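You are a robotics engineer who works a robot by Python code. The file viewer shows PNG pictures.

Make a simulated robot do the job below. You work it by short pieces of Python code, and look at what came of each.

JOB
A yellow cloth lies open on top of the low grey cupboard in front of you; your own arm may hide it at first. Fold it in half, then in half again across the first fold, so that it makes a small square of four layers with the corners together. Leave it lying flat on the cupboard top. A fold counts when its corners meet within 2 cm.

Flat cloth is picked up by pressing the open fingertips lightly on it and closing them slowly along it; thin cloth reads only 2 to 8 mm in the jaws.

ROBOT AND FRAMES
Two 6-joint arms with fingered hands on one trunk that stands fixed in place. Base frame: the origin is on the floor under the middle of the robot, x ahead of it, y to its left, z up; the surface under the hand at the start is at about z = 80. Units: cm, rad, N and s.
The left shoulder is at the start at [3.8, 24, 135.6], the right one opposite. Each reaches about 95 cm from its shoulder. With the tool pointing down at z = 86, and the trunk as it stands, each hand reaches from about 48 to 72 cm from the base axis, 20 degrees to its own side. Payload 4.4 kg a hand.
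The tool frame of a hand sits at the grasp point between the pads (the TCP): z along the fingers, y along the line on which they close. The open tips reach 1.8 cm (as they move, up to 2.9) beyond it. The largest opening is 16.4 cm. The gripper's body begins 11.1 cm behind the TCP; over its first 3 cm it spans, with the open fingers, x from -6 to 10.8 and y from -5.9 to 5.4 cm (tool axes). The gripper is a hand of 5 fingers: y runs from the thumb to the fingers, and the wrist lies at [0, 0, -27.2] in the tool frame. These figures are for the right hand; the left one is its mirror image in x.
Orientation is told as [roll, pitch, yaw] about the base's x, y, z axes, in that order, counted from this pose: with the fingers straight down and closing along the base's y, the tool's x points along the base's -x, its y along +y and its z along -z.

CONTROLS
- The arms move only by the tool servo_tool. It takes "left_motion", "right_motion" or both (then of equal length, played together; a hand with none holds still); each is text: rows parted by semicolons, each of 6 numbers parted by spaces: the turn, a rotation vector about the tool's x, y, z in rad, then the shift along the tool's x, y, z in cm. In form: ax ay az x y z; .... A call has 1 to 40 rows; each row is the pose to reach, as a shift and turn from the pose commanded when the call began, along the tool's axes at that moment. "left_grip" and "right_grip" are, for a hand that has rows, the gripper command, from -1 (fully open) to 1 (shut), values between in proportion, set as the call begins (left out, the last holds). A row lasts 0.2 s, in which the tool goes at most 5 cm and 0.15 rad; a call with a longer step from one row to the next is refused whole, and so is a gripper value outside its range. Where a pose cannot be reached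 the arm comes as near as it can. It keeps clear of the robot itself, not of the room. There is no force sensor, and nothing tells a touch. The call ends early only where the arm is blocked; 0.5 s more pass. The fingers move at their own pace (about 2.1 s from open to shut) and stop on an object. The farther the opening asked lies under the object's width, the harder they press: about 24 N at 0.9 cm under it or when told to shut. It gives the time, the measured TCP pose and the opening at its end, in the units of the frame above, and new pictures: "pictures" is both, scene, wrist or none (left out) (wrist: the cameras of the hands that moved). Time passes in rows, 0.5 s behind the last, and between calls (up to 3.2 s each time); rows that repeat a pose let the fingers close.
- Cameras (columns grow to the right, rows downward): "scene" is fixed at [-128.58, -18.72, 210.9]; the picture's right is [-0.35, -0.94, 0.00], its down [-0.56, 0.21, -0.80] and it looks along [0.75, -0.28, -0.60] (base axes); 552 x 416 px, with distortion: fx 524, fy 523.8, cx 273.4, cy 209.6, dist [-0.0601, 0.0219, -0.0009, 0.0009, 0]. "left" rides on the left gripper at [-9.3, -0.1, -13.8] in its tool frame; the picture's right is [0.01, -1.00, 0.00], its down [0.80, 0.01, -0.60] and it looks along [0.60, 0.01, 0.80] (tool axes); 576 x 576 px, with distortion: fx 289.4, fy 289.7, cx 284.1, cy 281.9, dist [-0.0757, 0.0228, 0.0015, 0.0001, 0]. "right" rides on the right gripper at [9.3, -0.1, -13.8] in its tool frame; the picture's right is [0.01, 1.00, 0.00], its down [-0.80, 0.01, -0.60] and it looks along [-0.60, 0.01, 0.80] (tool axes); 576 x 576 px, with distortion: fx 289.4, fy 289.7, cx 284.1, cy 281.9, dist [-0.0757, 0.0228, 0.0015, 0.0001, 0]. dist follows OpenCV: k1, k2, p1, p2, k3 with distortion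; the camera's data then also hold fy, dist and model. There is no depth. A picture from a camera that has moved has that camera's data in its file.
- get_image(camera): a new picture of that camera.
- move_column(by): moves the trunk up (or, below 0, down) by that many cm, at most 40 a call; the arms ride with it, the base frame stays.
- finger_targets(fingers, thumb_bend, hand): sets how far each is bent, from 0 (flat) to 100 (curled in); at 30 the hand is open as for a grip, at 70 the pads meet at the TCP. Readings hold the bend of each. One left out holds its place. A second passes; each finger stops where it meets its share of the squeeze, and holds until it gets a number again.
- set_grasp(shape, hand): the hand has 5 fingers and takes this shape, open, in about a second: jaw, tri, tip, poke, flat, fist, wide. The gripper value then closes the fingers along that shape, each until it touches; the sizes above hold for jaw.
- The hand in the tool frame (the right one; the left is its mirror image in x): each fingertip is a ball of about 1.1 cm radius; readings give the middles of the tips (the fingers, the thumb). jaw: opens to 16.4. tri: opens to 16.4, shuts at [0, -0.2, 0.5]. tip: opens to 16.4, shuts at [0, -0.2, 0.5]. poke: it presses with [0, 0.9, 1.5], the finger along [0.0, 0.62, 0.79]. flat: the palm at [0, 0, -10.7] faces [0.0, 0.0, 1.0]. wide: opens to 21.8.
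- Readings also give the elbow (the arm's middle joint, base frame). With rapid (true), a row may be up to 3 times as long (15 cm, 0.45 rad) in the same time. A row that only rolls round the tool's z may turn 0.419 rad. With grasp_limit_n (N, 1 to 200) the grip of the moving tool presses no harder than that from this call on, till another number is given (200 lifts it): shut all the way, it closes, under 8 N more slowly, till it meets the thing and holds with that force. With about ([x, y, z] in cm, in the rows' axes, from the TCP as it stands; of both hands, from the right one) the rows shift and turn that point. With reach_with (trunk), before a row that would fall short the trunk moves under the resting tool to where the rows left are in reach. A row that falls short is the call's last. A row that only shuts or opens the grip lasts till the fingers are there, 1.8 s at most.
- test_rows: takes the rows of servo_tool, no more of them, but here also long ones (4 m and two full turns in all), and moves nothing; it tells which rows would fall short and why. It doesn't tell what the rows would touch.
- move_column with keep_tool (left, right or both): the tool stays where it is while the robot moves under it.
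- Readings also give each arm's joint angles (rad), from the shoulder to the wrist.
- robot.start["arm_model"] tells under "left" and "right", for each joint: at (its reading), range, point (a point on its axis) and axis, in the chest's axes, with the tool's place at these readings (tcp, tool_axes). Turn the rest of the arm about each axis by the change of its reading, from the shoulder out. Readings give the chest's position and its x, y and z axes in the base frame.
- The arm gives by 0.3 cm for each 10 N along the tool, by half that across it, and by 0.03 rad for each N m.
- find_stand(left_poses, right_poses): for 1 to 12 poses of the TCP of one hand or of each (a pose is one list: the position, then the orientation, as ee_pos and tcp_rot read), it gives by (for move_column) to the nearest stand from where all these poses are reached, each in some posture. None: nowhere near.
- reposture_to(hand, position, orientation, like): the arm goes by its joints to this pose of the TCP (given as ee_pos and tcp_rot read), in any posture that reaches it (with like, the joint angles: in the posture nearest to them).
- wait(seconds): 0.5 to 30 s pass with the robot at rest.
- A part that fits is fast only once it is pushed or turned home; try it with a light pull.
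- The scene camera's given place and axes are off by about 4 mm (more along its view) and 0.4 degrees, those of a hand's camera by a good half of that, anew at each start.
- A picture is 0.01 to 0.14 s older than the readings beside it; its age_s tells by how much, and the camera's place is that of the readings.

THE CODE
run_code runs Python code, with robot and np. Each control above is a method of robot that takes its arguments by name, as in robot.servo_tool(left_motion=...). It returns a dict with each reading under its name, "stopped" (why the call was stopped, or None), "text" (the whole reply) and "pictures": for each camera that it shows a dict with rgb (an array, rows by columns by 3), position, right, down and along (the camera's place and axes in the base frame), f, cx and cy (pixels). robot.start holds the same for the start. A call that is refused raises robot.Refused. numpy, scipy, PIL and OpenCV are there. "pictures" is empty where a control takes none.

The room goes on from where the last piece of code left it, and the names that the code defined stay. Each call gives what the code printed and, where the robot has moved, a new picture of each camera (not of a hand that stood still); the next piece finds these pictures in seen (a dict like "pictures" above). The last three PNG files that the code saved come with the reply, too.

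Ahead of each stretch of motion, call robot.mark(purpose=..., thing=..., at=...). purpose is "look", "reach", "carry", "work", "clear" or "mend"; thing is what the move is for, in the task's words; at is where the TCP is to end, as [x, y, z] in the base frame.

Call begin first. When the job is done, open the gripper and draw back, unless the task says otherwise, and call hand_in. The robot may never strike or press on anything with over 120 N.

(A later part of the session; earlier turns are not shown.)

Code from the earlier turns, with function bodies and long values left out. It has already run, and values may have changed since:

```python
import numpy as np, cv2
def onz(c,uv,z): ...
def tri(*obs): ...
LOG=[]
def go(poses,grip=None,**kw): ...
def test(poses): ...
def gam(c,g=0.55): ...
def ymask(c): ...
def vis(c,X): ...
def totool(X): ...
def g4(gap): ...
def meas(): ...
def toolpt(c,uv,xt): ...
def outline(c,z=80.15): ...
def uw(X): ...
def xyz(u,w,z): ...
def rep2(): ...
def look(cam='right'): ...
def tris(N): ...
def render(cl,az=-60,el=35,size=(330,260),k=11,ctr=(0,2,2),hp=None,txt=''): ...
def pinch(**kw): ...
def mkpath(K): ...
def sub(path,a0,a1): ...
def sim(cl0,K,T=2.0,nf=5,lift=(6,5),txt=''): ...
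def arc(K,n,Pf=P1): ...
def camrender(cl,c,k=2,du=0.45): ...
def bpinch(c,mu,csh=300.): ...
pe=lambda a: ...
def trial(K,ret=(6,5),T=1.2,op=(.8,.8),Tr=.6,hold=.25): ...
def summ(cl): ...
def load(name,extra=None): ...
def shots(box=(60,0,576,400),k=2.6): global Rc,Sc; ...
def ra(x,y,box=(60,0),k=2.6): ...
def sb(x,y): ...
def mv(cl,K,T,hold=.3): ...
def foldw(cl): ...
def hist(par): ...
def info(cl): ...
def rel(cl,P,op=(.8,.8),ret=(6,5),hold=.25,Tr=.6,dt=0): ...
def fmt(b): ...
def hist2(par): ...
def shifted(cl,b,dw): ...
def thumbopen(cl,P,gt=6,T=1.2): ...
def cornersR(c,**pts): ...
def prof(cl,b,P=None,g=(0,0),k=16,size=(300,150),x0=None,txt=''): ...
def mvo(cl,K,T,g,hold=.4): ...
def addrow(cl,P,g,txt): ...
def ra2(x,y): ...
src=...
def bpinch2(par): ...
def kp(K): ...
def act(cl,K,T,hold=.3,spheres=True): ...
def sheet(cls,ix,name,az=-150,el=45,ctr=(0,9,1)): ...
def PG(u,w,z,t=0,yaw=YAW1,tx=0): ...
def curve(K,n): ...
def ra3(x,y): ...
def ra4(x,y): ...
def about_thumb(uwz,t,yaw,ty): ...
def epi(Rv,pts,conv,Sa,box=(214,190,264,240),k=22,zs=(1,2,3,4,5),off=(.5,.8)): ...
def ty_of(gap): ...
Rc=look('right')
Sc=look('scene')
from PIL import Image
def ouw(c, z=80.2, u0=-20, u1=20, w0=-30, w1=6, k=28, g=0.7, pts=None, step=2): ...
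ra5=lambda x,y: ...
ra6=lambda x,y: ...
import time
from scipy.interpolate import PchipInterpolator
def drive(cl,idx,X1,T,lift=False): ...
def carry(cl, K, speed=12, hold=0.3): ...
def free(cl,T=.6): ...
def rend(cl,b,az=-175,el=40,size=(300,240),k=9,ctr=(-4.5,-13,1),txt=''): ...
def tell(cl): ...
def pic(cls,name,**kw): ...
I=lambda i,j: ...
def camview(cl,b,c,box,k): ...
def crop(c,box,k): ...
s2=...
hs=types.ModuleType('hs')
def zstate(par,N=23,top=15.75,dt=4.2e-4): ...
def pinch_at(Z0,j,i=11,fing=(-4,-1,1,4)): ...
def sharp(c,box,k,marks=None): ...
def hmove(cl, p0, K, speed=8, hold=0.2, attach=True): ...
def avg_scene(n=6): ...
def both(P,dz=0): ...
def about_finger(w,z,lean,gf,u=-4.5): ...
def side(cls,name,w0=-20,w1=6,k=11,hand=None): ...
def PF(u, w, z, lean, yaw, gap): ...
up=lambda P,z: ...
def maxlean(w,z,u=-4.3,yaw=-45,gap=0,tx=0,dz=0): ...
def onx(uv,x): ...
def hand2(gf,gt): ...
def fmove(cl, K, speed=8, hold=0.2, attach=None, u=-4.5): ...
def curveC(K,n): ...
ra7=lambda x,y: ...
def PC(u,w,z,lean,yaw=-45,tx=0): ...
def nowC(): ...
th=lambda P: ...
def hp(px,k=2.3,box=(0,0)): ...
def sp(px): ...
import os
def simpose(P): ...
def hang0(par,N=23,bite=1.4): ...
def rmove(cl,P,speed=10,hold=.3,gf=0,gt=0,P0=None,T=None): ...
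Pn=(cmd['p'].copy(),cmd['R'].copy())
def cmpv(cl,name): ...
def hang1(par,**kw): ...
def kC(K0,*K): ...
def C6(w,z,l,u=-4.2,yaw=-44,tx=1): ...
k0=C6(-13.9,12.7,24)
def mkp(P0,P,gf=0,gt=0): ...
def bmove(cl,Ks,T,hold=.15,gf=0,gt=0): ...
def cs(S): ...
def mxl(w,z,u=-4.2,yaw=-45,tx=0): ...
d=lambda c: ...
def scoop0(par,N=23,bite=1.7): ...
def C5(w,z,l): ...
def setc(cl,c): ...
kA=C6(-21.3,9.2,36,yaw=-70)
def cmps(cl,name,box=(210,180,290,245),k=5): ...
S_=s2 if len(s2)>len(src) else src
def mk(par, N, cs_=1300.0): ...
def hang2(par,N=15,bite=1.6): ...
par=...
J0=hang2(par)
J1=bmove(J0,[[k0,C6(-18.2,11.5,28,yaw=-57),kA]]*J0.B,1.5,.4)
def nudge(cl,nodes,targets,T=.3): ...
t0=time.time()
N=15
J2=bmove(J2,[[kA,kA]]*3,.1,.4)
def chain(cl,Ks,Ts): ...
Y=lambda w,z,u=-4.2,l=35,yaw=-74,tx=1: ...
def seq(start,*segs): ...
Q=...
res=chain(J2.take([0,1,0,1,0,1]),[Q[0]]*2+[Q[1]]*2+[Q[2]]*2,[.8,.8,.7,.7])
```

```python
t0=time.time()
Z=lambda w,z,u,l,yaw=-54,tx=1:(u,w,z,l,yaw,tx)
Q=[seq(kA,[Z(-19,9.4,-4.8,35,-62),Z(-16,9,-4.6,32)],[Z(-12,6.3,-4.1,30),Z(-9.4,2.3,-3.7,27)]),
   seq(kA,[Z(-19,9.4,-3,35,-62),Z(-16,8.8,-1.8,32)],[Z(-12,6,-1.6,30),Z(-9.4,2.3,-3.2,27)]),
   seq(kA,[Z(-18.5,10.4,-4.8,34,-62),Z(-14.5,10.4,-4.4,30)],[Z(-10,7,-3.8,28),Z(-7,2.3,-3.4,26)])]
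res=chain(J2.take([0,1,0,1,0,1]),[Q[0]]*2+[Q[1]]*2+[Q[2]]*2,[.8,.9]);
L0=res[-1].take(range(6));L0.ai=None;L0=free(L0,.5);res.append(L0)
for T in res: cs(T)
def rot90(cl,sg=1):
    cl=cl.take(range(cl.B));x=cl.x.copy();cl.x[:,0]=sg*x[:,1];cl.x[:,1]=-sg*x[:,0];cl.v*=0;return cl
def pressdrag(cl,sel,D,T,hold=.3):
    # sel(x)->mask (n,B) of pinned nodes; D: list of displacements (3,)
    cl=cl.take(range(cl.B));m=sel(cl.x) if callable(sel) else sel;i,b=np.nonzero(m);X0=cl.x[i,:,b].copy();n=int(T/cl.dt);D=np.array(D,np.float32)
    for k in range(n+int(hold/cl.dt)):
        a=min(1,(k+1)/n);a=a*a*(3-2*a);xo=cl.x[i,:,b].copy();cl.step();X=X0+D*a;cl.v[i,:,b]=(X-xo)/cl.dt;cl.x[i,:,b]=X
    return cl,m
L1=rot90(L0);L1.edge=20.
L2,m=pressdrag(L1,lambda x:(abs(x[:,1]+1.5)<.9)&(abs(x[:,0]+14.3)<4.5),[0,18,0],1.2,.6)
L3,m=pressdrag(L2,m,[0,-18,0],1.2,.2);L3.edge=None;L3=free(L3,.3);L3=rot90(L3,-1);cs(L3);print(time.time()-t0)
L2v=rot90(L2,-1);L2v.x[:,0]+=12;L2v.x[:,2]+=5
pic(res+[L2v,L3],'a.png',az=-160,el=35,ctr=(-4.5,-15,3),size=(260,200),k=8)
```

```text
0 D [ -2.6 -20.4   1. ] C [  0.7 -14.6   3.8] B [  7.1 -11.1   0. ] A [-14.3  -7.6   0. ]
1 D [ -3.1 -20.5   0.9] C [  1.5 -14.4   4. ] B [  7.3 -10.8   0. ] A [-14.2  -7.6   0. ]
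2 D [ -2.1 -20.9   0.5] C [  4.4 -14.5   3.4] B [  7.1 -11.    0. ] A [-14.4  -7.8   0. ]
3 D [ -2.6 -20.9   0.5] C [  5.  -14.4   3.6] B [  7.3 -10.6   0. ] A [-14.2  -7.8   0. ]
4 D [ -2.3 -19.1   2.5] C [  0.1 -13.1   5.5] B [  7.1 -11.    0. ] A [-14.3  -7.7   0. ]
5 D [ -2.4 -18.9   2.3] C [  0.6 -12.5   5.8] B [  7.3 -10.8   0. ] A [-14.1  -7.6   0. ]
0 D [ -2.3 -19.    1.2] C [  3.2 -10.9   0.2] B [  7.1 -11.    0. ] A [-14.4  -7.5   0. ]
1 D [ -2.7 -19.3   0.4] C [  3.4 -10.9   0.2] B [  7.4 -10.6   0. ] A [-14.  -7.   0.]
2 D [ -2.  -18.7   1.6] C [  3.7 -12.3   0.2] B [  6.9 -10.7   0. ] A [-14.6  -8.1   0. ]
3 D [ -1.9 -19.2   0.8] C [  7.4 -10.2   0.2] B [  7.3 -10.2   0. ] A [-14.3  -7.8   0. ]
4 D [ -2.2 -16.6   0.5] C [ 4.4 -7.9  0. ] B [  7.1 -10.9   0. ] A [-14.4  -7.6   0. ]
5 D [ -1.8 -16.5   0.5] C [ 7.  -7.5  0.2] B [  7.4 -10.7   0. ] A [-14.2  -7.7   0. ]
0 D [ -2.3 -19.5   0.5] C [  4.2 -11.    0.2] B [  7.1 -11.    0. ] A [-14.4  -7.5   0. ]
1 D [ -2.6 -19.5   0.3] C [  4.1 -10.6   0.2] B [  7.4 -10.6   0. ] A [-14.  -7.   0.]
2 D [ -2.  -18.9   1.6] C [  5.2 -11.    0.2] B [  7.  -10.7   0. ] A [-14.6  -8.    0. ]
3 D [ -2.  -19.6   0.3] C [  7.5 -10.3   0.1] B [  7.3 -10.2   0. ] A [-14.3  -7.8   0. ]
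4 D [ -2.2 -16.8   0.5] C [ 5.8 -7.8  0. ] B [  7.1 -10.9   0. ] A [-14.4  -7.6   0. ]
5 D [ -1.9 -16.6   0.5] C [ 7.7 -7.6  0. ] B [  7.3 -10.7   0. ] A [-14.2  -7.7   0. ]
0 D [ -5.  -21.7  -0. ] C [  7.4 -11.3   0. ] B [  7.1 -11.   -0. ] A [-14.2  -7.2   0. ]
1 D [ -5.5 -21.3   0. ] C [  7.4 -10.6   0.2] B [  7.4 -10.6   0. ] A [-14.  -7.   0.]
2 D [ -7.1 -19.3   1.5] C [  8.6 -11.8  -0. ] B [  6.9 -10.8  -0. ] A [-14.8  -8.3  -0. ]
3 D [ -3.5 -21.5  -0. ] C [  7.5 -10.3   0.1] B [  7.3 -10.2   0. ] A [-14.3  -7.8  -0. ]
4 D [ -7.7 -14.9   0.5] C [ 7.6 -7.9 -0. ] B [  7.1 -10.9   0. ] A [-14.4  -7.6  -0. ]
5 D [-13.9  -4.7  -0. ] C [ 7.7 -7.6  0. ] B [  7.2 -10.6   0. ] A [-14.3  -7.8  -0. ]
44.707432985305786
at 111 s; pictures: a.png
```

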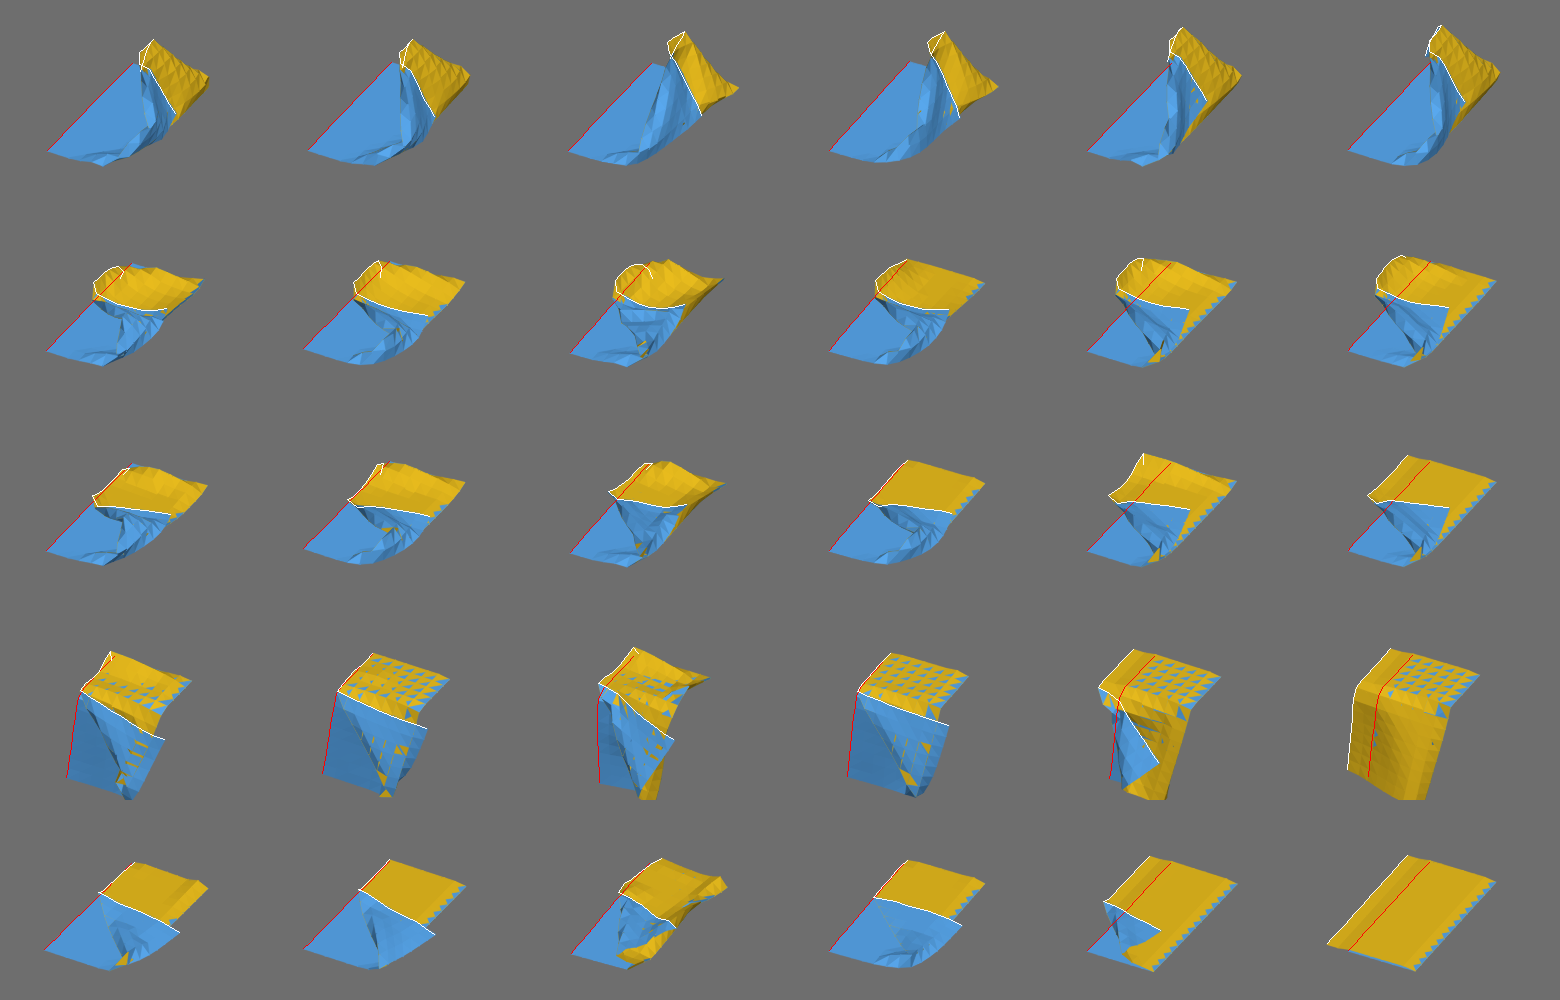

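```python
def scoop1(par,N=15,ii=4,bite=1.55):
    cl=mk(par,N);ii=np.broadcast_to(ii,(cl.B,))
    P=PC(-4.2,.95,1.9,20,-45,0);p,R=simpose(P);c=p+R@np.array([0,-.35,.42]);zt=R[:,2]
    pts=np.array([(c-3*zt)[1:],c[1:],(c+1.0*zt)[1:],[c[1]-1.4,0],[-30,0]]);d=np.r_[0,np.cumsum(np.linalg.norm(np.diff(pts,axis=0),axis=1))]
    sv=3-bite+(21.7/2-cl.x0[:,1]);i0=ii[0];X=np.c_[cl.x0[:,0]-4.2-cl.x0[i0*N,0],np.interp(sv,d,pts[:,0]),np.interp(sv,d,pts[:,1])]
    cl.x=np.repeat(X[:,:,None],cl.B,2).astype(np.float32)
    cl.attach([i0*N+N-2,i0*N+N-1],np.tile(p,(cl.B,1)),np.tile(R,(cl.B,1,1)));cl.P=P
    return rmove(cl,[P],T=.1,hold=.3)
t0=time.time()
parA=[[1.3,.4,0,1.5,.15,1300],[1.6,.4,0,1.5,.15,1300]]
outs=[]
for ii in (3,5):
    G0=scoop1(parA,ii=ii).take([0,1]*3)
    s0=C5(.95,1.9,20)
    Q=[seq(s0,[C5(-.3,2.8,-15),C5(-2.5,3,-40)],[C5(-6,3,-45),C5(-10,3,-45)],[C5(-14.5,3,-45),C5(-17.8,3,-45)]),
       seq(s0,[C5(-.3,3.2,-5),C5(-2.5,4.2,-15)],[C5(-6,5,-20),C5(-10,5,-25)],[C5(-14.5,4.4,-30),C5(-17.8,3,-35)]),
       seq(s0,[C5(-.5,4.5,10),C5(-2.5,7,0)],[C5(-5.5,9,-5),C5(-9.5,9.5,-15)],[C5(-15,7,-30),C5(-17.8,3,-40)])]
    res=chain(G0,[Q[0]]*2+[Q[1]]*2+[Q[2]]*2,[.6,.7,.7]);L0=res[-1].take(range(6));L0.ai=None;L0=free(L0,.4);cs(L0);outs+=[res[1],res[2],L0]
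print(time.time()-t0)
pic(outs,'a.png',az=-140,el=35,ctr=(-1,-10,3),size=(260,180),k=7)
```

```text
0 D [ -7.5 -20.6   0.2] C [ 11.3 -13.2   0. ] B [ 13.7 -20.7   0. ] A [ -6.5 -28.6   0. ]
1 D [ -8.1 -21.8   0.2] C [ 12.  -13.6   0.2] B [ 15.9 -18.8   0. ] A [ -3.1 -29.4   0. ]
2 D [ -6.7 -19.7   0.2] C [ 12.8 -15.7   0.2] B [ 12.6 -19.7   0. ] A [ -8.8 -23.2   0. ]
3 D [ -7.8 -20.3   2. ] C [ 12.6 -16.3   0.2] B [ 12.8 -19.5   0. ] A [ -8.8 -21.1   0. ]
4 D [ -7.7 -20.5   0.2] C [ 12.7 -18.8   0.2] B [ 12.8 -18.8   0. ] A [ -8.8 -21.1   0. ]
5 D [ -8.3 -21.    1.1] C [ 7.7 -9.4  0. ] B [ 12.9 -18.7   0. ] A [ -8.6 -21.1   0. ]
0 D [-11.3 -21.1   0. ] C [  9.4 -17.1   0.2] B [ 13.  -22.1   0. ] A [ -7.  -30.7   0. ]
1 D [-10.8 -23.    0.2] C [  9.5 -16.1   0.2] B [ 12.5 -21.6   0. ] A [ -7.5 -30.1   0. ]
2 D [ -9.6 -18.5   0.2] C [  9.8 -19.8   0.2] B [  9.8 -19.8   0. ] A [-11.8 -21.2   0. ]
3 D [ -7.1 -15.4   0.2] C [  5.3 -12.7   0.3] B [  9.9 -20.1   0. ] A [-11.8 -20.8   0. ]
4 D [ -6.2 -16.8   0.2] C [  8.9 -21.5   0. ] B [  9.8 -19.2   0. ] A [-11.9 -19.6   0. ]
5 D [ -5.8 -17.1   0.2] C [  8.7 -21.6   0. ] B [  9.8 -19.4   0. ] A [-11.9 -19.6   0. ]
34.15866708755493
at 111 s; pictures: a.png
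```

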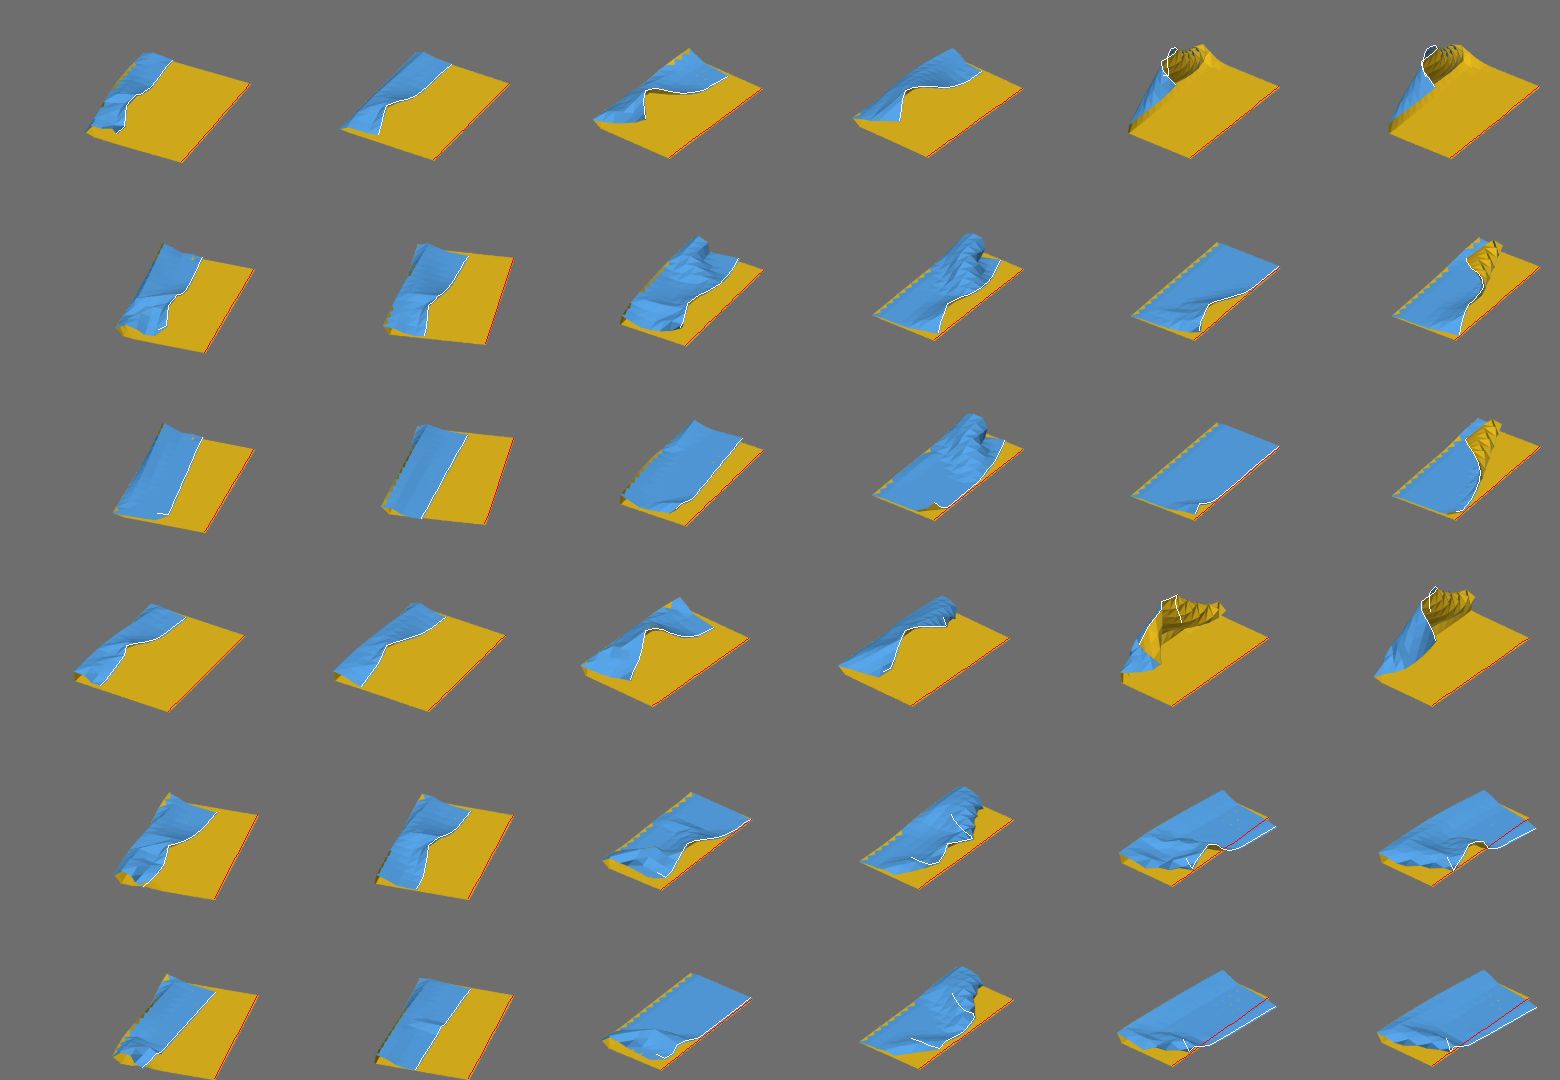

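```python
fs=sorted(os.listdir('pics'));print(len(fs),fs[:10],fs[-10:])
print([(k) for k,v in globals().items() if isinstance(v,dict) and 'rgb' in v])
print(len(LOG),[(r['clock'],list(r['pictures'])) for r in LOG if r['pictures']])
```

```text
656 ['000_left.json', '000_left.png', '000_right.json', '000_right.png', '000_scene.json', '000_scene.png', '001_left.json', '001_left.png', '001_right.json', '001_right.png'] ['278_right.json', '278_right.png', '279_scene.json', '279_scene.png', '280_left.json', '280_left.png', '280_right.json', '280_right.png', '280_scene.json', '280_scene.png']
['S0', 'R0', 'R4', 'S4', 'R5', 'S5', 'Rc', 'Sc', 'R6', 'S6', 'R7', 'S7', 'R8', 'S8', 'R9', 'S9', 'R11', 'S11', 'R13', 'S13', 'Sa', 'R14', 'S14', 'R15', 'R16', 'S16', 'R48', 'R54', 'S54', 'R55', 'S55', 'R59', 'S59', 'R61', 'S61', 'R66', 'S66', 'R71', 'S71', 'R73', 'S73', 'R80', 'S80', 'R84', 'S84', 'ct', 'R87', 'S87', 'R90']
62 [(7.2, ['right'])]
at 111 s; pictures: none, as the robot has not moved
```

```python
import json
print(open('pics/280_scene.json').read()[:400])
sc_=[f for f in fs if f.endswith('scene.png')]
ims=[];prev=None
for f in sc_:
    a=np.array(Image.open('pics/'+f).convert('RGB'));c=a[165:250,185:290].astype(float)
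    d=99 if prev is None else np.abs(cv2.GaussianBlur(c-prev,(5,5),1.2)).mean()
    if d>1.6: ims.append((f[:3],a))
    prev=c
print(len(ims),[x[0] for x in ims])
def tile(L,n): 
    L=L+[np.zeros_like(L[0])]*(-len(L)%n);return np.vstack([np.hstack(L[i:i+n]) for i in range(0,len(L),n)])
L=[]
for n,a in ims:
    im=np.array(Image.fromarray(a).crop((185,170,290,245)).resize((262,187),Image.LANCZOS));im=((im/255.)**.7*255).astype(np.uint8);cv2.putText(im,n,(3,14),0,.5,(255,255,255),1);L.append(im)
Image.fromarray(tile(L[:36],6)).save('a.png')
if len(L)>36: Image.fromarray(tile(L[36:72],6)).save('b.png')
```

```text
{"position": [-128.58, -18.72, 210.9], "right": [-0.3495, -0.9369, 0.0], "down": [-0.5614, 0.2094, -0.8006], "along": [0.7501, -0.2798, -0.5992], "f": 524.0, "cx": 273.4, "cy": 209.6, "fy": 523.8, "dist": [-0.0601, 0.0219, -0.0009, 0.0009, 0], "model": "radial", "age_s": 0.049}
52 ['000', '006', '008', '010', '014', '016', '019', '023', '027', '032', '036', '041', '045', '049', '053', '057', '074', '089', '092', '096', '102', '112', '116', '122', '125', '136', '140', '144', '148', '152', '156', '160', '164', '168', '172', '176', '180', '199', '203', '207', '211', '215', '225', '229', '233', '239', '248', '254', '260', '269', '274', '279']
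at 111 s; pictures: a.png, b.png
```

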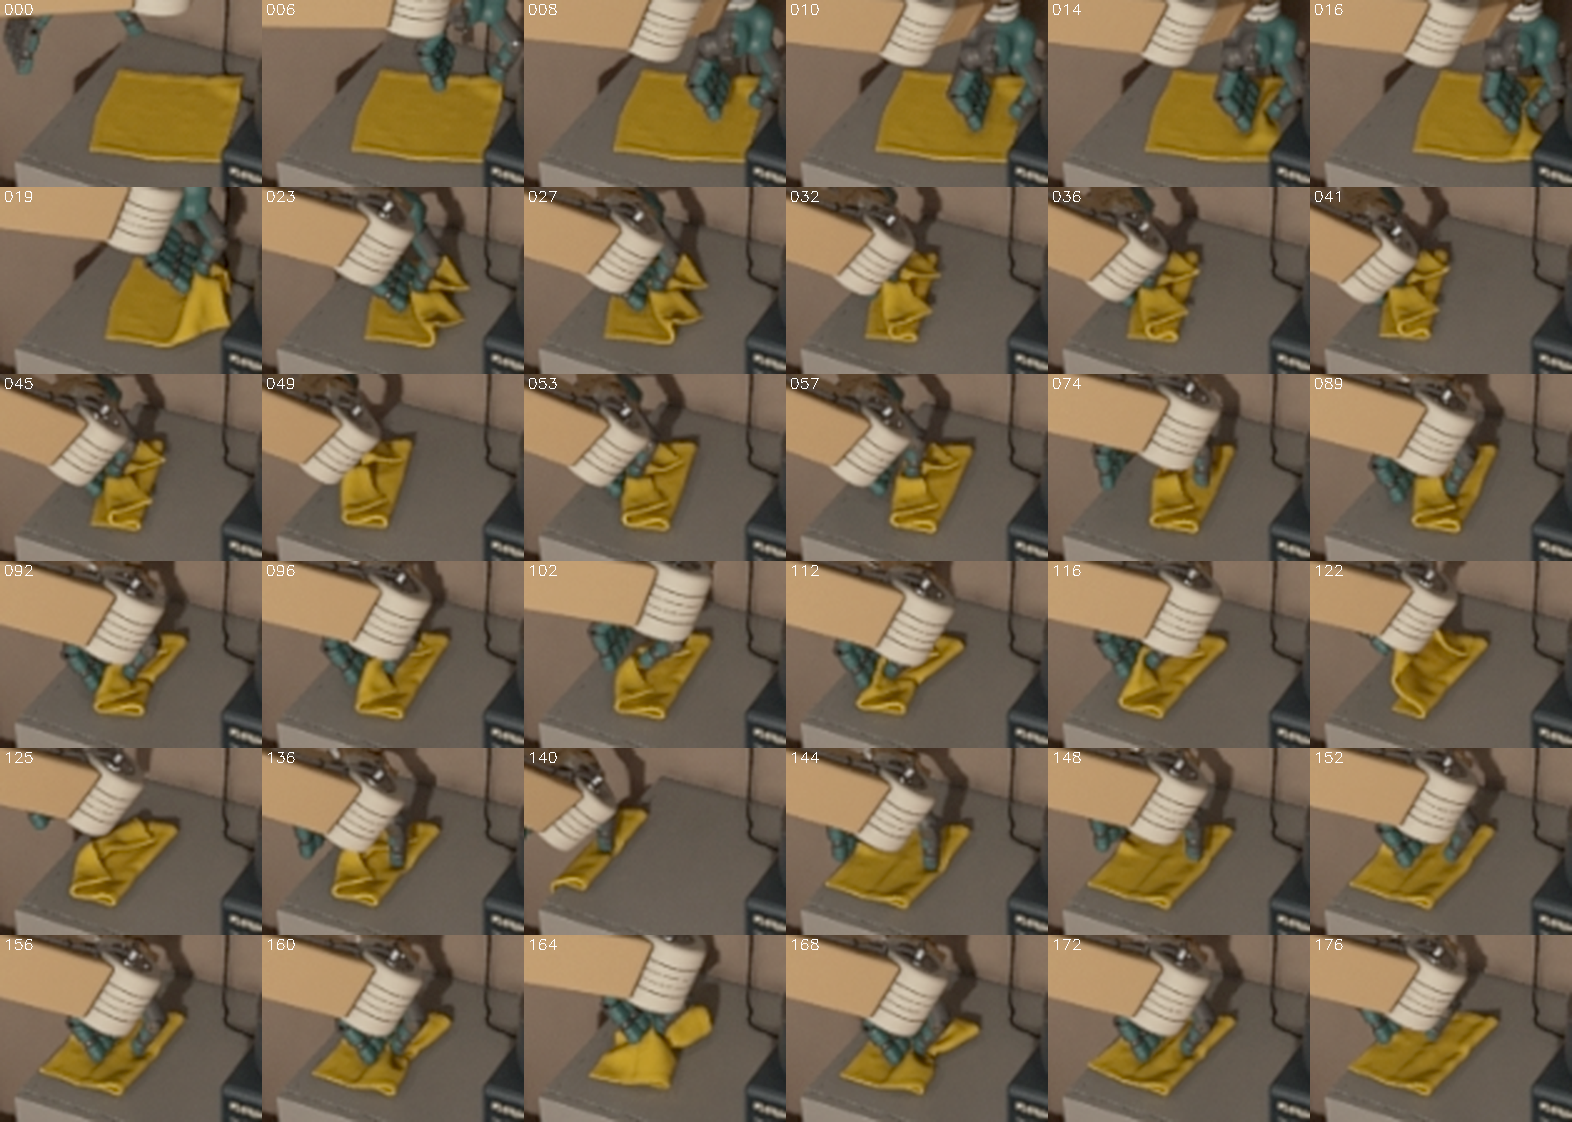

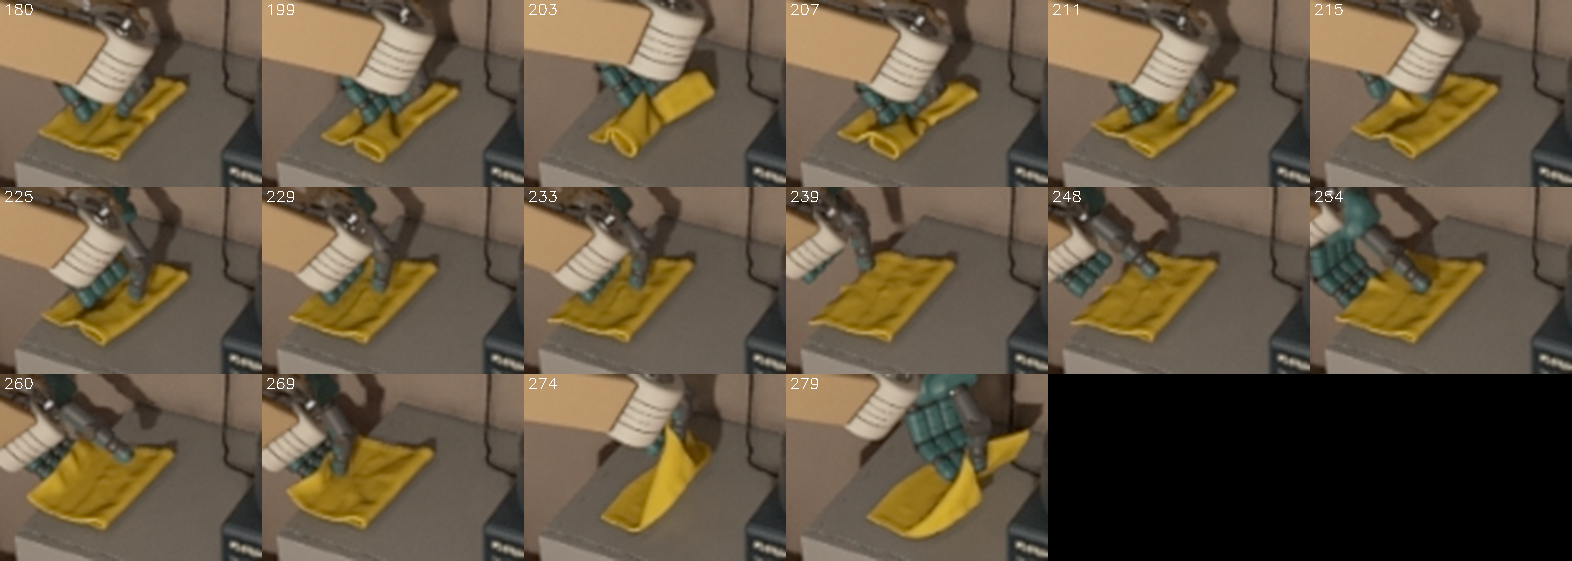

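```python
def presspath(cl,m,K,T,hold=.3):
    # K rows: u,w,rot(deg) of the pin centre; first row = now
    cl=cl.take(range(cl.B));i,b=np.nonzero(m);K=np.array(K,float);X0=cl.x[i,:,b].copy();n=int(T/cl.dt);f=PchipInterpolator(np.linspace(0,1,len(K)),K);a=np.linspace(0,1,n);P=f(.5*a+.5*a*a*(3-2*a))
    D=X0[:,:2]-K[0,:2]
    for k in range(n+int(hold/cl.dt)):
        p=P[min(k,n-1)];t=np.radians(p[2]-K[0,2]);X=X0.copy();X[:,0]=p[0]+D[:,0]*np.cos(t)-D[:,1]*np.sin(t);X[:,1]=p[1]+D[:,0]*np.sin(t)+D[:,1]*np.cos(t)
        xo=cl.x[i,:,b].copy();cl.step();cl.v[i,:,b]=(X-xo)/cl.dt;cl.x[i,:,b]=X
    return cl
t0=time.time()
J3=J2.take([0,1,2,1]);J3.mcc[:]=[1,1,1,.6];J3.th=.33
Qf=seq(kA,[Z(-19,9.6,-4,35,-62),Z(-16,9.2,-3.2,32)],[Z(-12,6.3,-2.8,30),Z(-9.0,2.3,-3.4,27)])
res=chain(J3,[Qf]*4,[.8,.9]);L0=res[-1].take(range(4));L0.ai=None;L0=free(L0,.5);cs(L0)
m=(abs(L0.x[:,0]-2.0)<.9)&(abs(L0.x[:,1]+15.5)<4.5)
L0.edge=0.2
La=presspath(L0,m,[(2,-15.5,0),(0,-12,-45),(-4,-3,-82)],1.6,.7)
Lb=presspath(La,m,[(-4,-3,-82),(-4,-17,-82)],1.,.2);cs(Lb)
m2=(np.hypot(L0.x[:,0]-2.5,L0.x[:,1]+18.5)<1.7)
Lc=presspath(L0,m2,[(2.5,-18.5,0),(2,-12,-25),(0,-2.2,-40)],1.6,.7)
Ld=presspath(Lc,m2,[(0,-2.2,-40),(0,-18,-40)],1.,.2);cs(Ld);print(time.time()-t0)
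pic([L0,La,Lb,Lc,Ld],'a.png',az=130,el=35,ctr=(-3,-8,-1),size=(330,210),k=8)
```

```text
0 D [ -2.  -18.5   1.4] C [  4.6 -10.5   0.3] B [  7.1 -10.9   0. ] A [-14.4  -7.8   0. ]
1 D [ -2.2 -19.5   1. ] C [ 7.  -9.9  0.3] B [  7.3 -10.4   0. ] A [-14.2  -7.8   0. ]
2 D [ -2.3 -18.6   1.4] C [  4.9 -10.3   0.3] B [  7.  -10.4   0. ] A [-14.6  -7.7   0. ]
3 D [ -2.2 -19.    1.4] C [ 6.8 -9.3  0.2] B [  7.3 -10.5   0. ] A [-14.2  -7.8   0. ]
0 D [ 2.5 -0.6 -0. ] C [  1.4 -22.3   0.3] B [  1.3 -21.4  -0. ] A [1.6 0.1 0.7]
1 D [ -6.2 -13.1   0.7] C [  2.3 -21.2   0.2] B [  1.8 -21.6  -0. ] A [ 1.3  0.1 -0.4]
2 D [-4.6 -3.8  0.8] C [  1.5 -22.2  -0. ] B [  1.7 -21.2  -0. ] A [ 1.7  0.2 -0.7]
3 D [ -6.9 -13.3   1. ] C [  2.8 -20.9   0.2] B [  1.7 -21.6  -0. ] A [ 1.3  0.1 -0.4]
0 D [-2.8  1.2 -0.9] C [  9.1 -15.6   0.3] B [  8.6 -15.5  -0. ] A [-2.8  1.1 -1.4]
1 D [-5.9  0.6  1.7] C [  9.1 -14.6   0.2] B [  9.  -15.1  -0. ] A [-5.3  0.9 -0.9]
2 D [ -5.1 -13.7   0.8] C [  9.1 -15.9  -0. ] B [  8.2 -13.9  -0. ] A [-1.7  1.  -1.6]
3 D [-5.4 -0.7  2.8] C [  9.4 -14.5   0.2] B [  9.2 -15.8  -0. ] A [-4.   1.2 -1. ]
49.82879710197449
at 111 s; pictures: a.png
```

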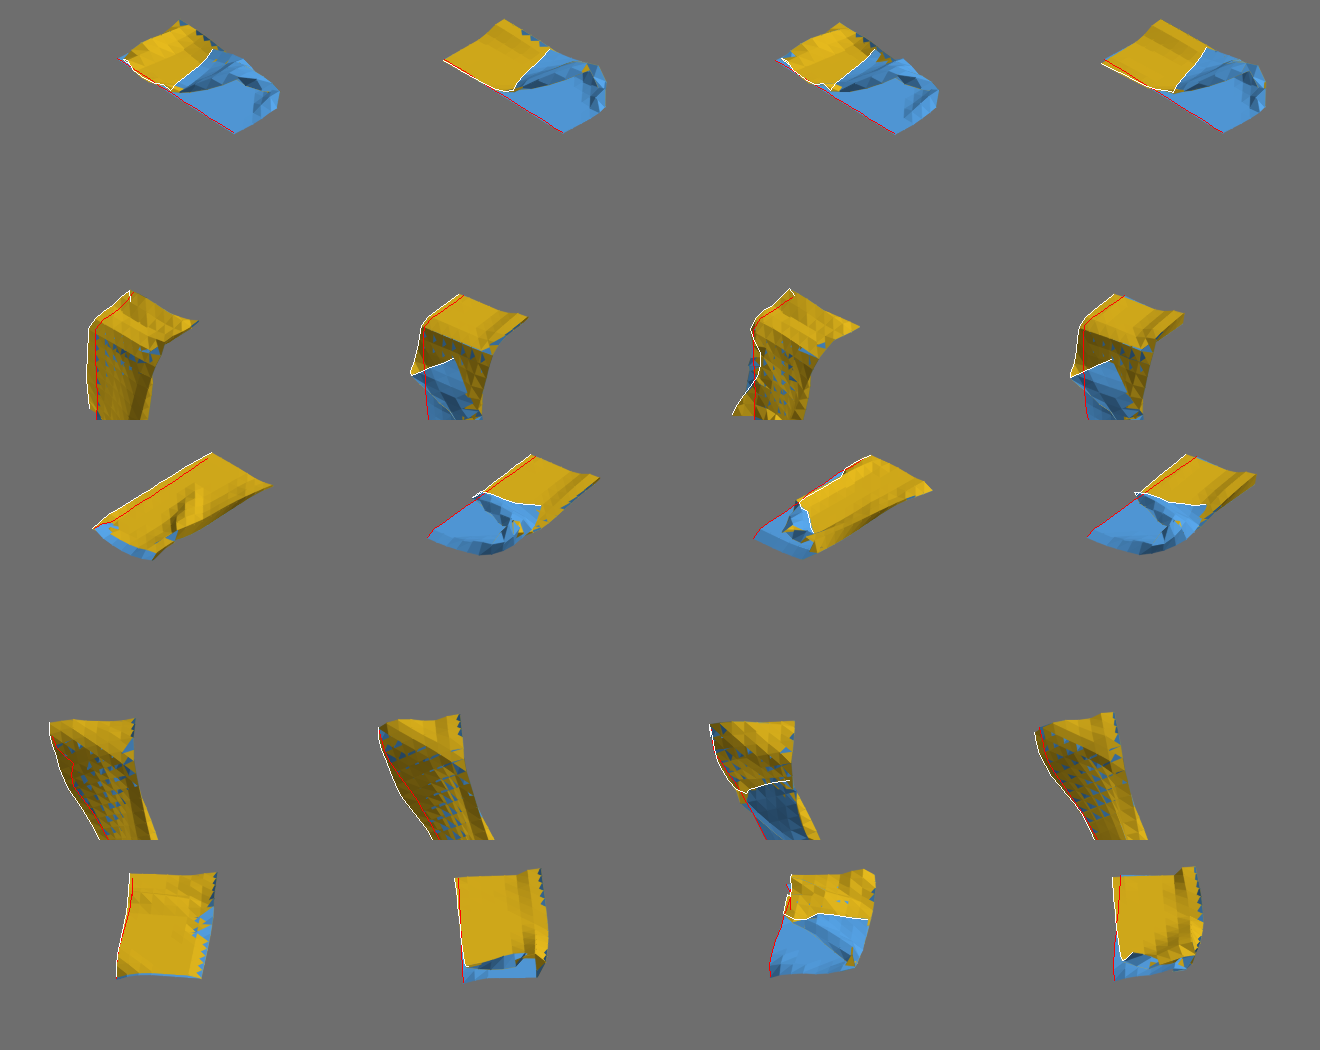

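```python
kB=(-3.0,-13.9,6.8,30,-53,1)
P=curveC([kA,(-3.7,-19,9.6,34,-63,1),(-3.0,-16.5,9.0,32,-56,1),kB],11)
test(P)
robot.mark(purpose='work',thing='yellow cloth',at=np.round(P[-1][0],1).tolist())
r=go(P)
shots((0,0,576,420),2.3)
```

```text
every row is in reach
right fingertips at the last pose, as now bent (base frame): [[32.7, -63.1, 86.5], [34.5, -65.4, 86.5], [36.1, -67.7, 86.5], [37.9, -70.0, 86.5], [33.7, -67.8, 87.6]]
t 113.7 stopped None pos [ 34.83 -66.92  87.24] err [-0.15 -0.14 -0.25] rot err [ 0.07 -0.26  0.37] gap 3.31 bend [71.0, 70.0]
 tips [[4.28, 0.86, 0.46], [1.39, 0.87, 0.34], [-1.39, 0.78, 0.38], [-4.23, 0.86, 0.36], [-0.02, -1.45, 0.4]] q [0.271, 0.848, 0.0, 1.203, -2.721, 1.922, 2.241]
 tips world [[32.71, -63.16, 86.45], [34.47, -65.45, 86.52], [36.04, -67.75, 86.51], [37.79, -69.99, 86.46], [33.67, -67.8, 87.62]]
at 114 s; pictures: scene, right, a.png, b.png
```

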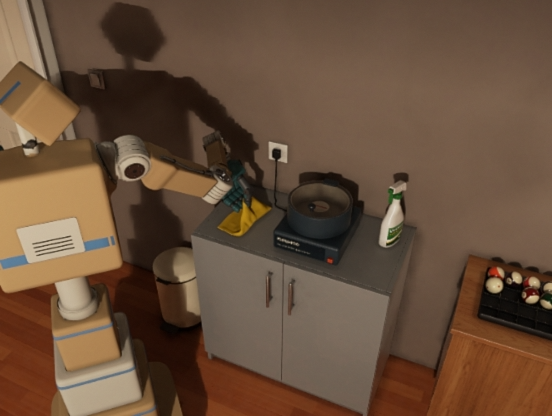

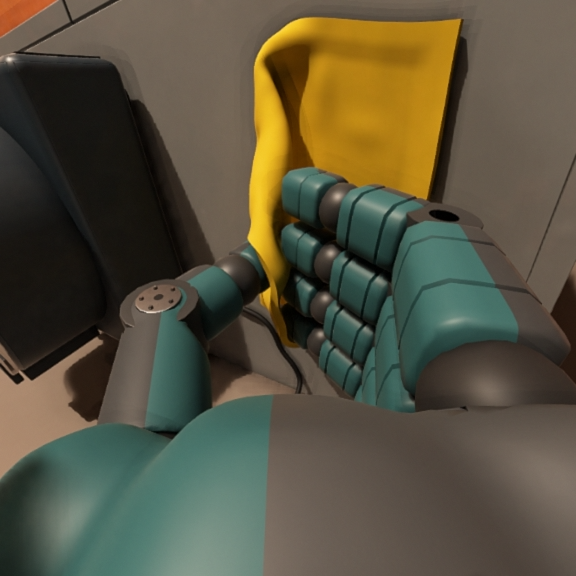

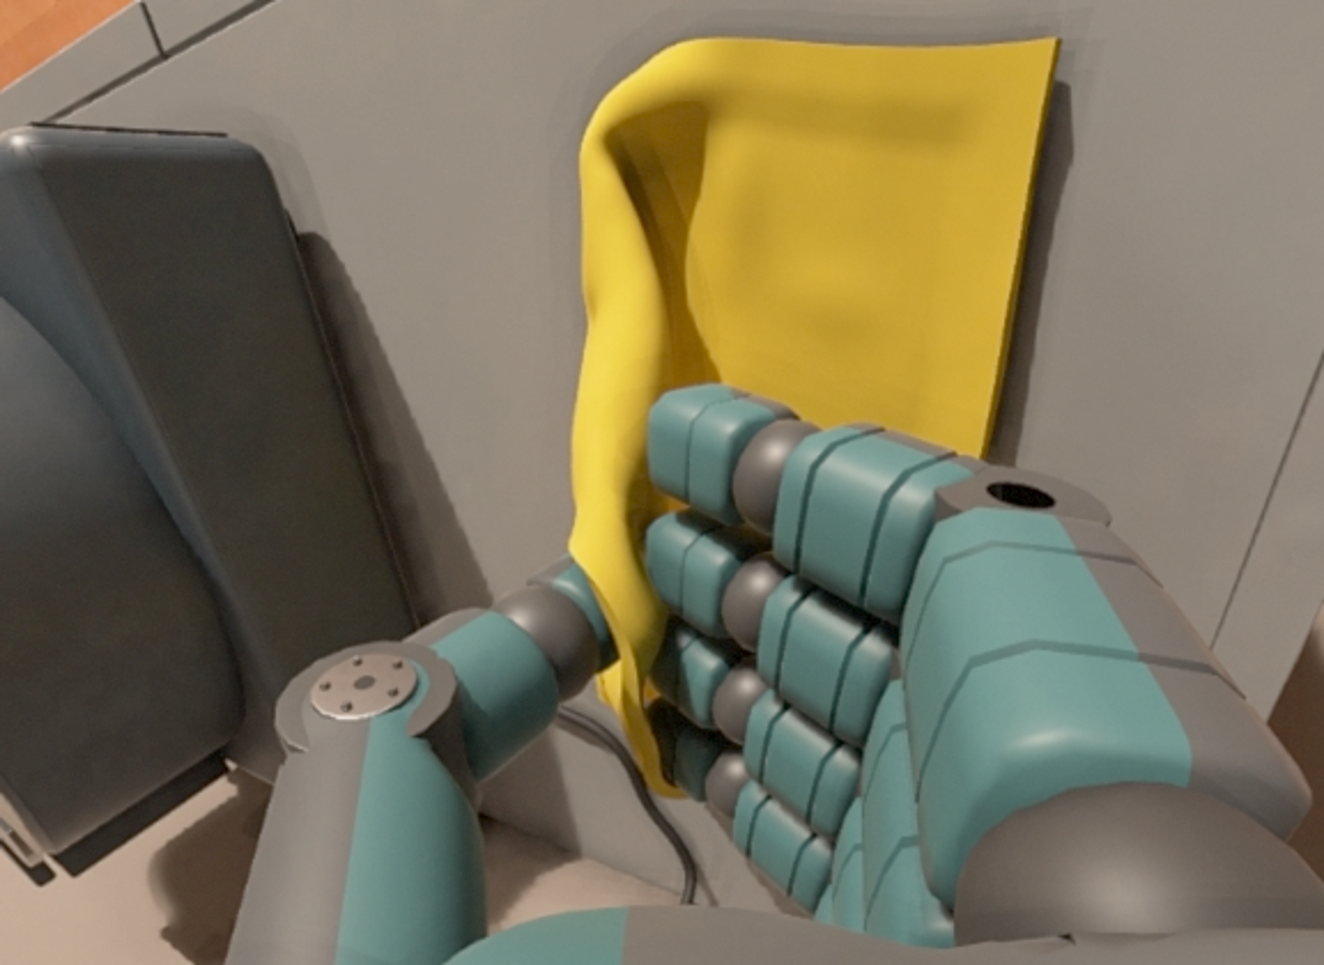

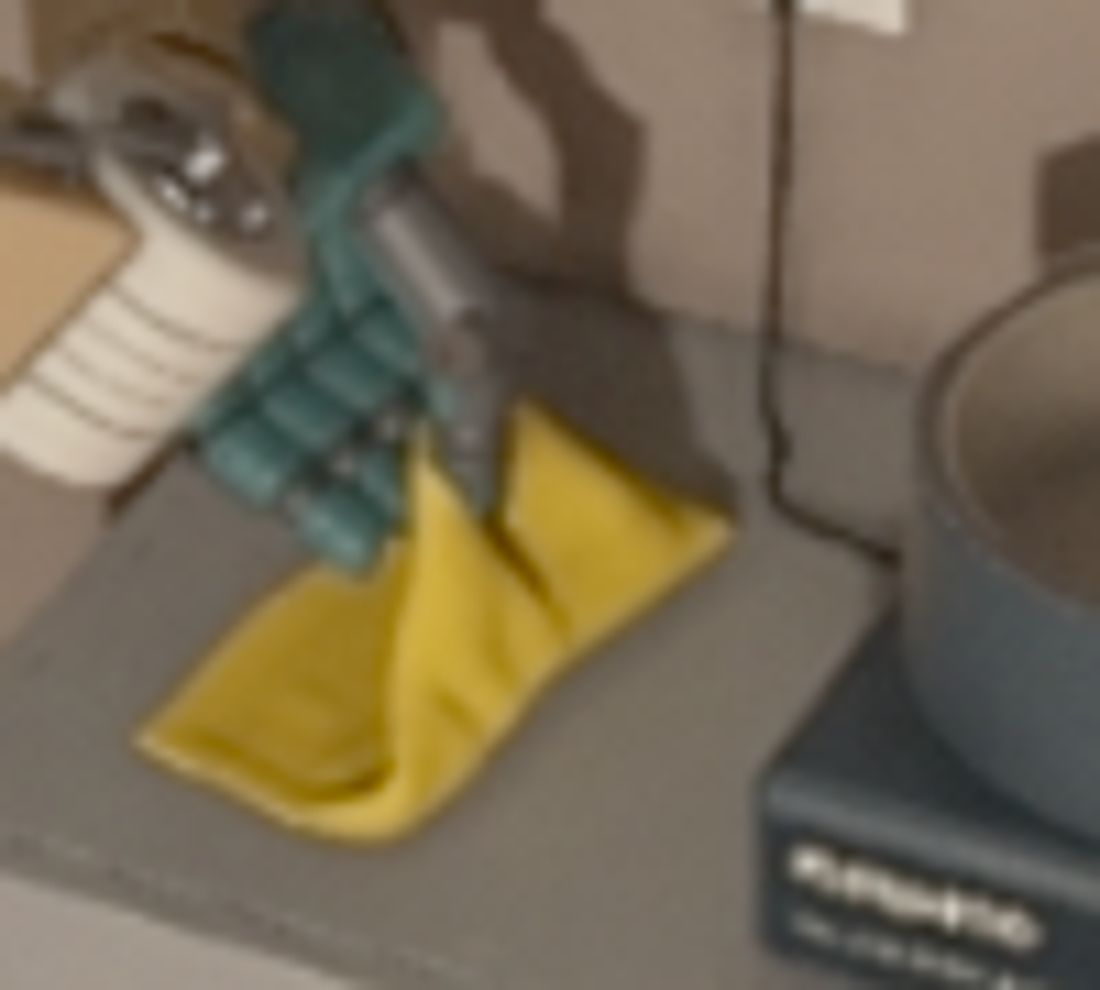

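```python
X,e=tri((Rc,hp((1058,38))),(Sc,sp((136,742))));print('A',np.round(uw(X),2),e)
for px in [(1058,38),(1025,230),(990,452),(700,38),(582,150),(598,690),(670,797)]:
    print(px,[np.round(uw(onz(Rc,hp(px),80+z))[:2],2).tolist() for z in (.3,.6,1.5,3)])
for px in [(738,523),(560,665),(400,835),(265,600),(330,565),(522,400)]:
    print('S',px,[np.round(uw(onz(Sc,sp(px),80+z))[:2],2).tolist() for z in (.3,.6,1.5,3,5,7)])
X,e=tri((Rc,hp((665,797))),(Sc,sp((522,400))));print('top far',np.round(uw(X),2),e)
Image.fromarray(ouw(Rc,80.5,-19,10,-25,0,34)).save('a.png')
Image.fromarray(sharp(Sc,(210,180,290,245),14)).save('b.png')
```

```text
A [-14.03  -7.65   0.82] [0.03, 0.03]
(1058, 38) [[-14.13, -7.66], [-14.08, -7.64], [-13.95, -7.57], [-13.73, -7.47]]
(1025, 230) [[-10.79, -7.77], [-10.8, -7.75], [-10.82, -7.68], [-10.86, -7.56]]
(990, 452) [[-5.69, -7.89], [-5.78, -7.86], [-6.05, -7.79], [-6.49, -7.66]]
(700, 38) [[-15.65, -15.57], [-15.58, -15.43], [-15.37, -14.99], [-15.03, -14.26]]
(582, 150) [[-13.9, -19.52], [-13.86, -19.31], [-13.74, -18.68], [-13.54, -17.64]]
(598, 690) [[5.99, -22.68], [5.72, -22.42], [4.89, -21.65], [3.53, -20.36]]
(670, 797) [[11.46, -19.53], [11.1, -19.32], [10.02, -18.69], [8.22, -17.65]]
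S (738, 523) [[7.78, -21.61], [7.41, -21.79], [6.3, -22.3], [4.46, -23.15], [2.0, -24.29], [-0.45, -25.43]]
S (560, 665) [[-2.97, -19.33], [-3.31, -19.51], [-4.34, -20.04], [-6.06, -20.92], [-8.36, -22.09], [-10.65, -23.26]]
S (400, 835) [[-14.18, -18.5], [-14.5, -18.68], [-15.46, -19.21], [-17.05, -20.1], [-19.17, -21.29], [-21.29, -22.47]]
S (265, 600) [[-4.0, -7.52], [-4.34, -7.72], [-5.37, -8.33], [-7.08, -9.35], [-9.35, -10.7], [-11.63, -12.06]]
S (330, 565) [[-1.05, -8.71], [-1.4, -8.91], [-2.45, -9.51], [-4.19, -10.51], [-6.51, -11.85], [-8.83, -13.18]]
S (522, 400) [[11.64, -10.49], [11.27, -10.69], [10.13, -11.28], [8.25, -12.26], [5.73, -13.57], [3.21, -14.88]]
top far [  3.21 -14.91   7.12] [0.09, 0.09]
at 114 s; pictures: a.png, b.png
```

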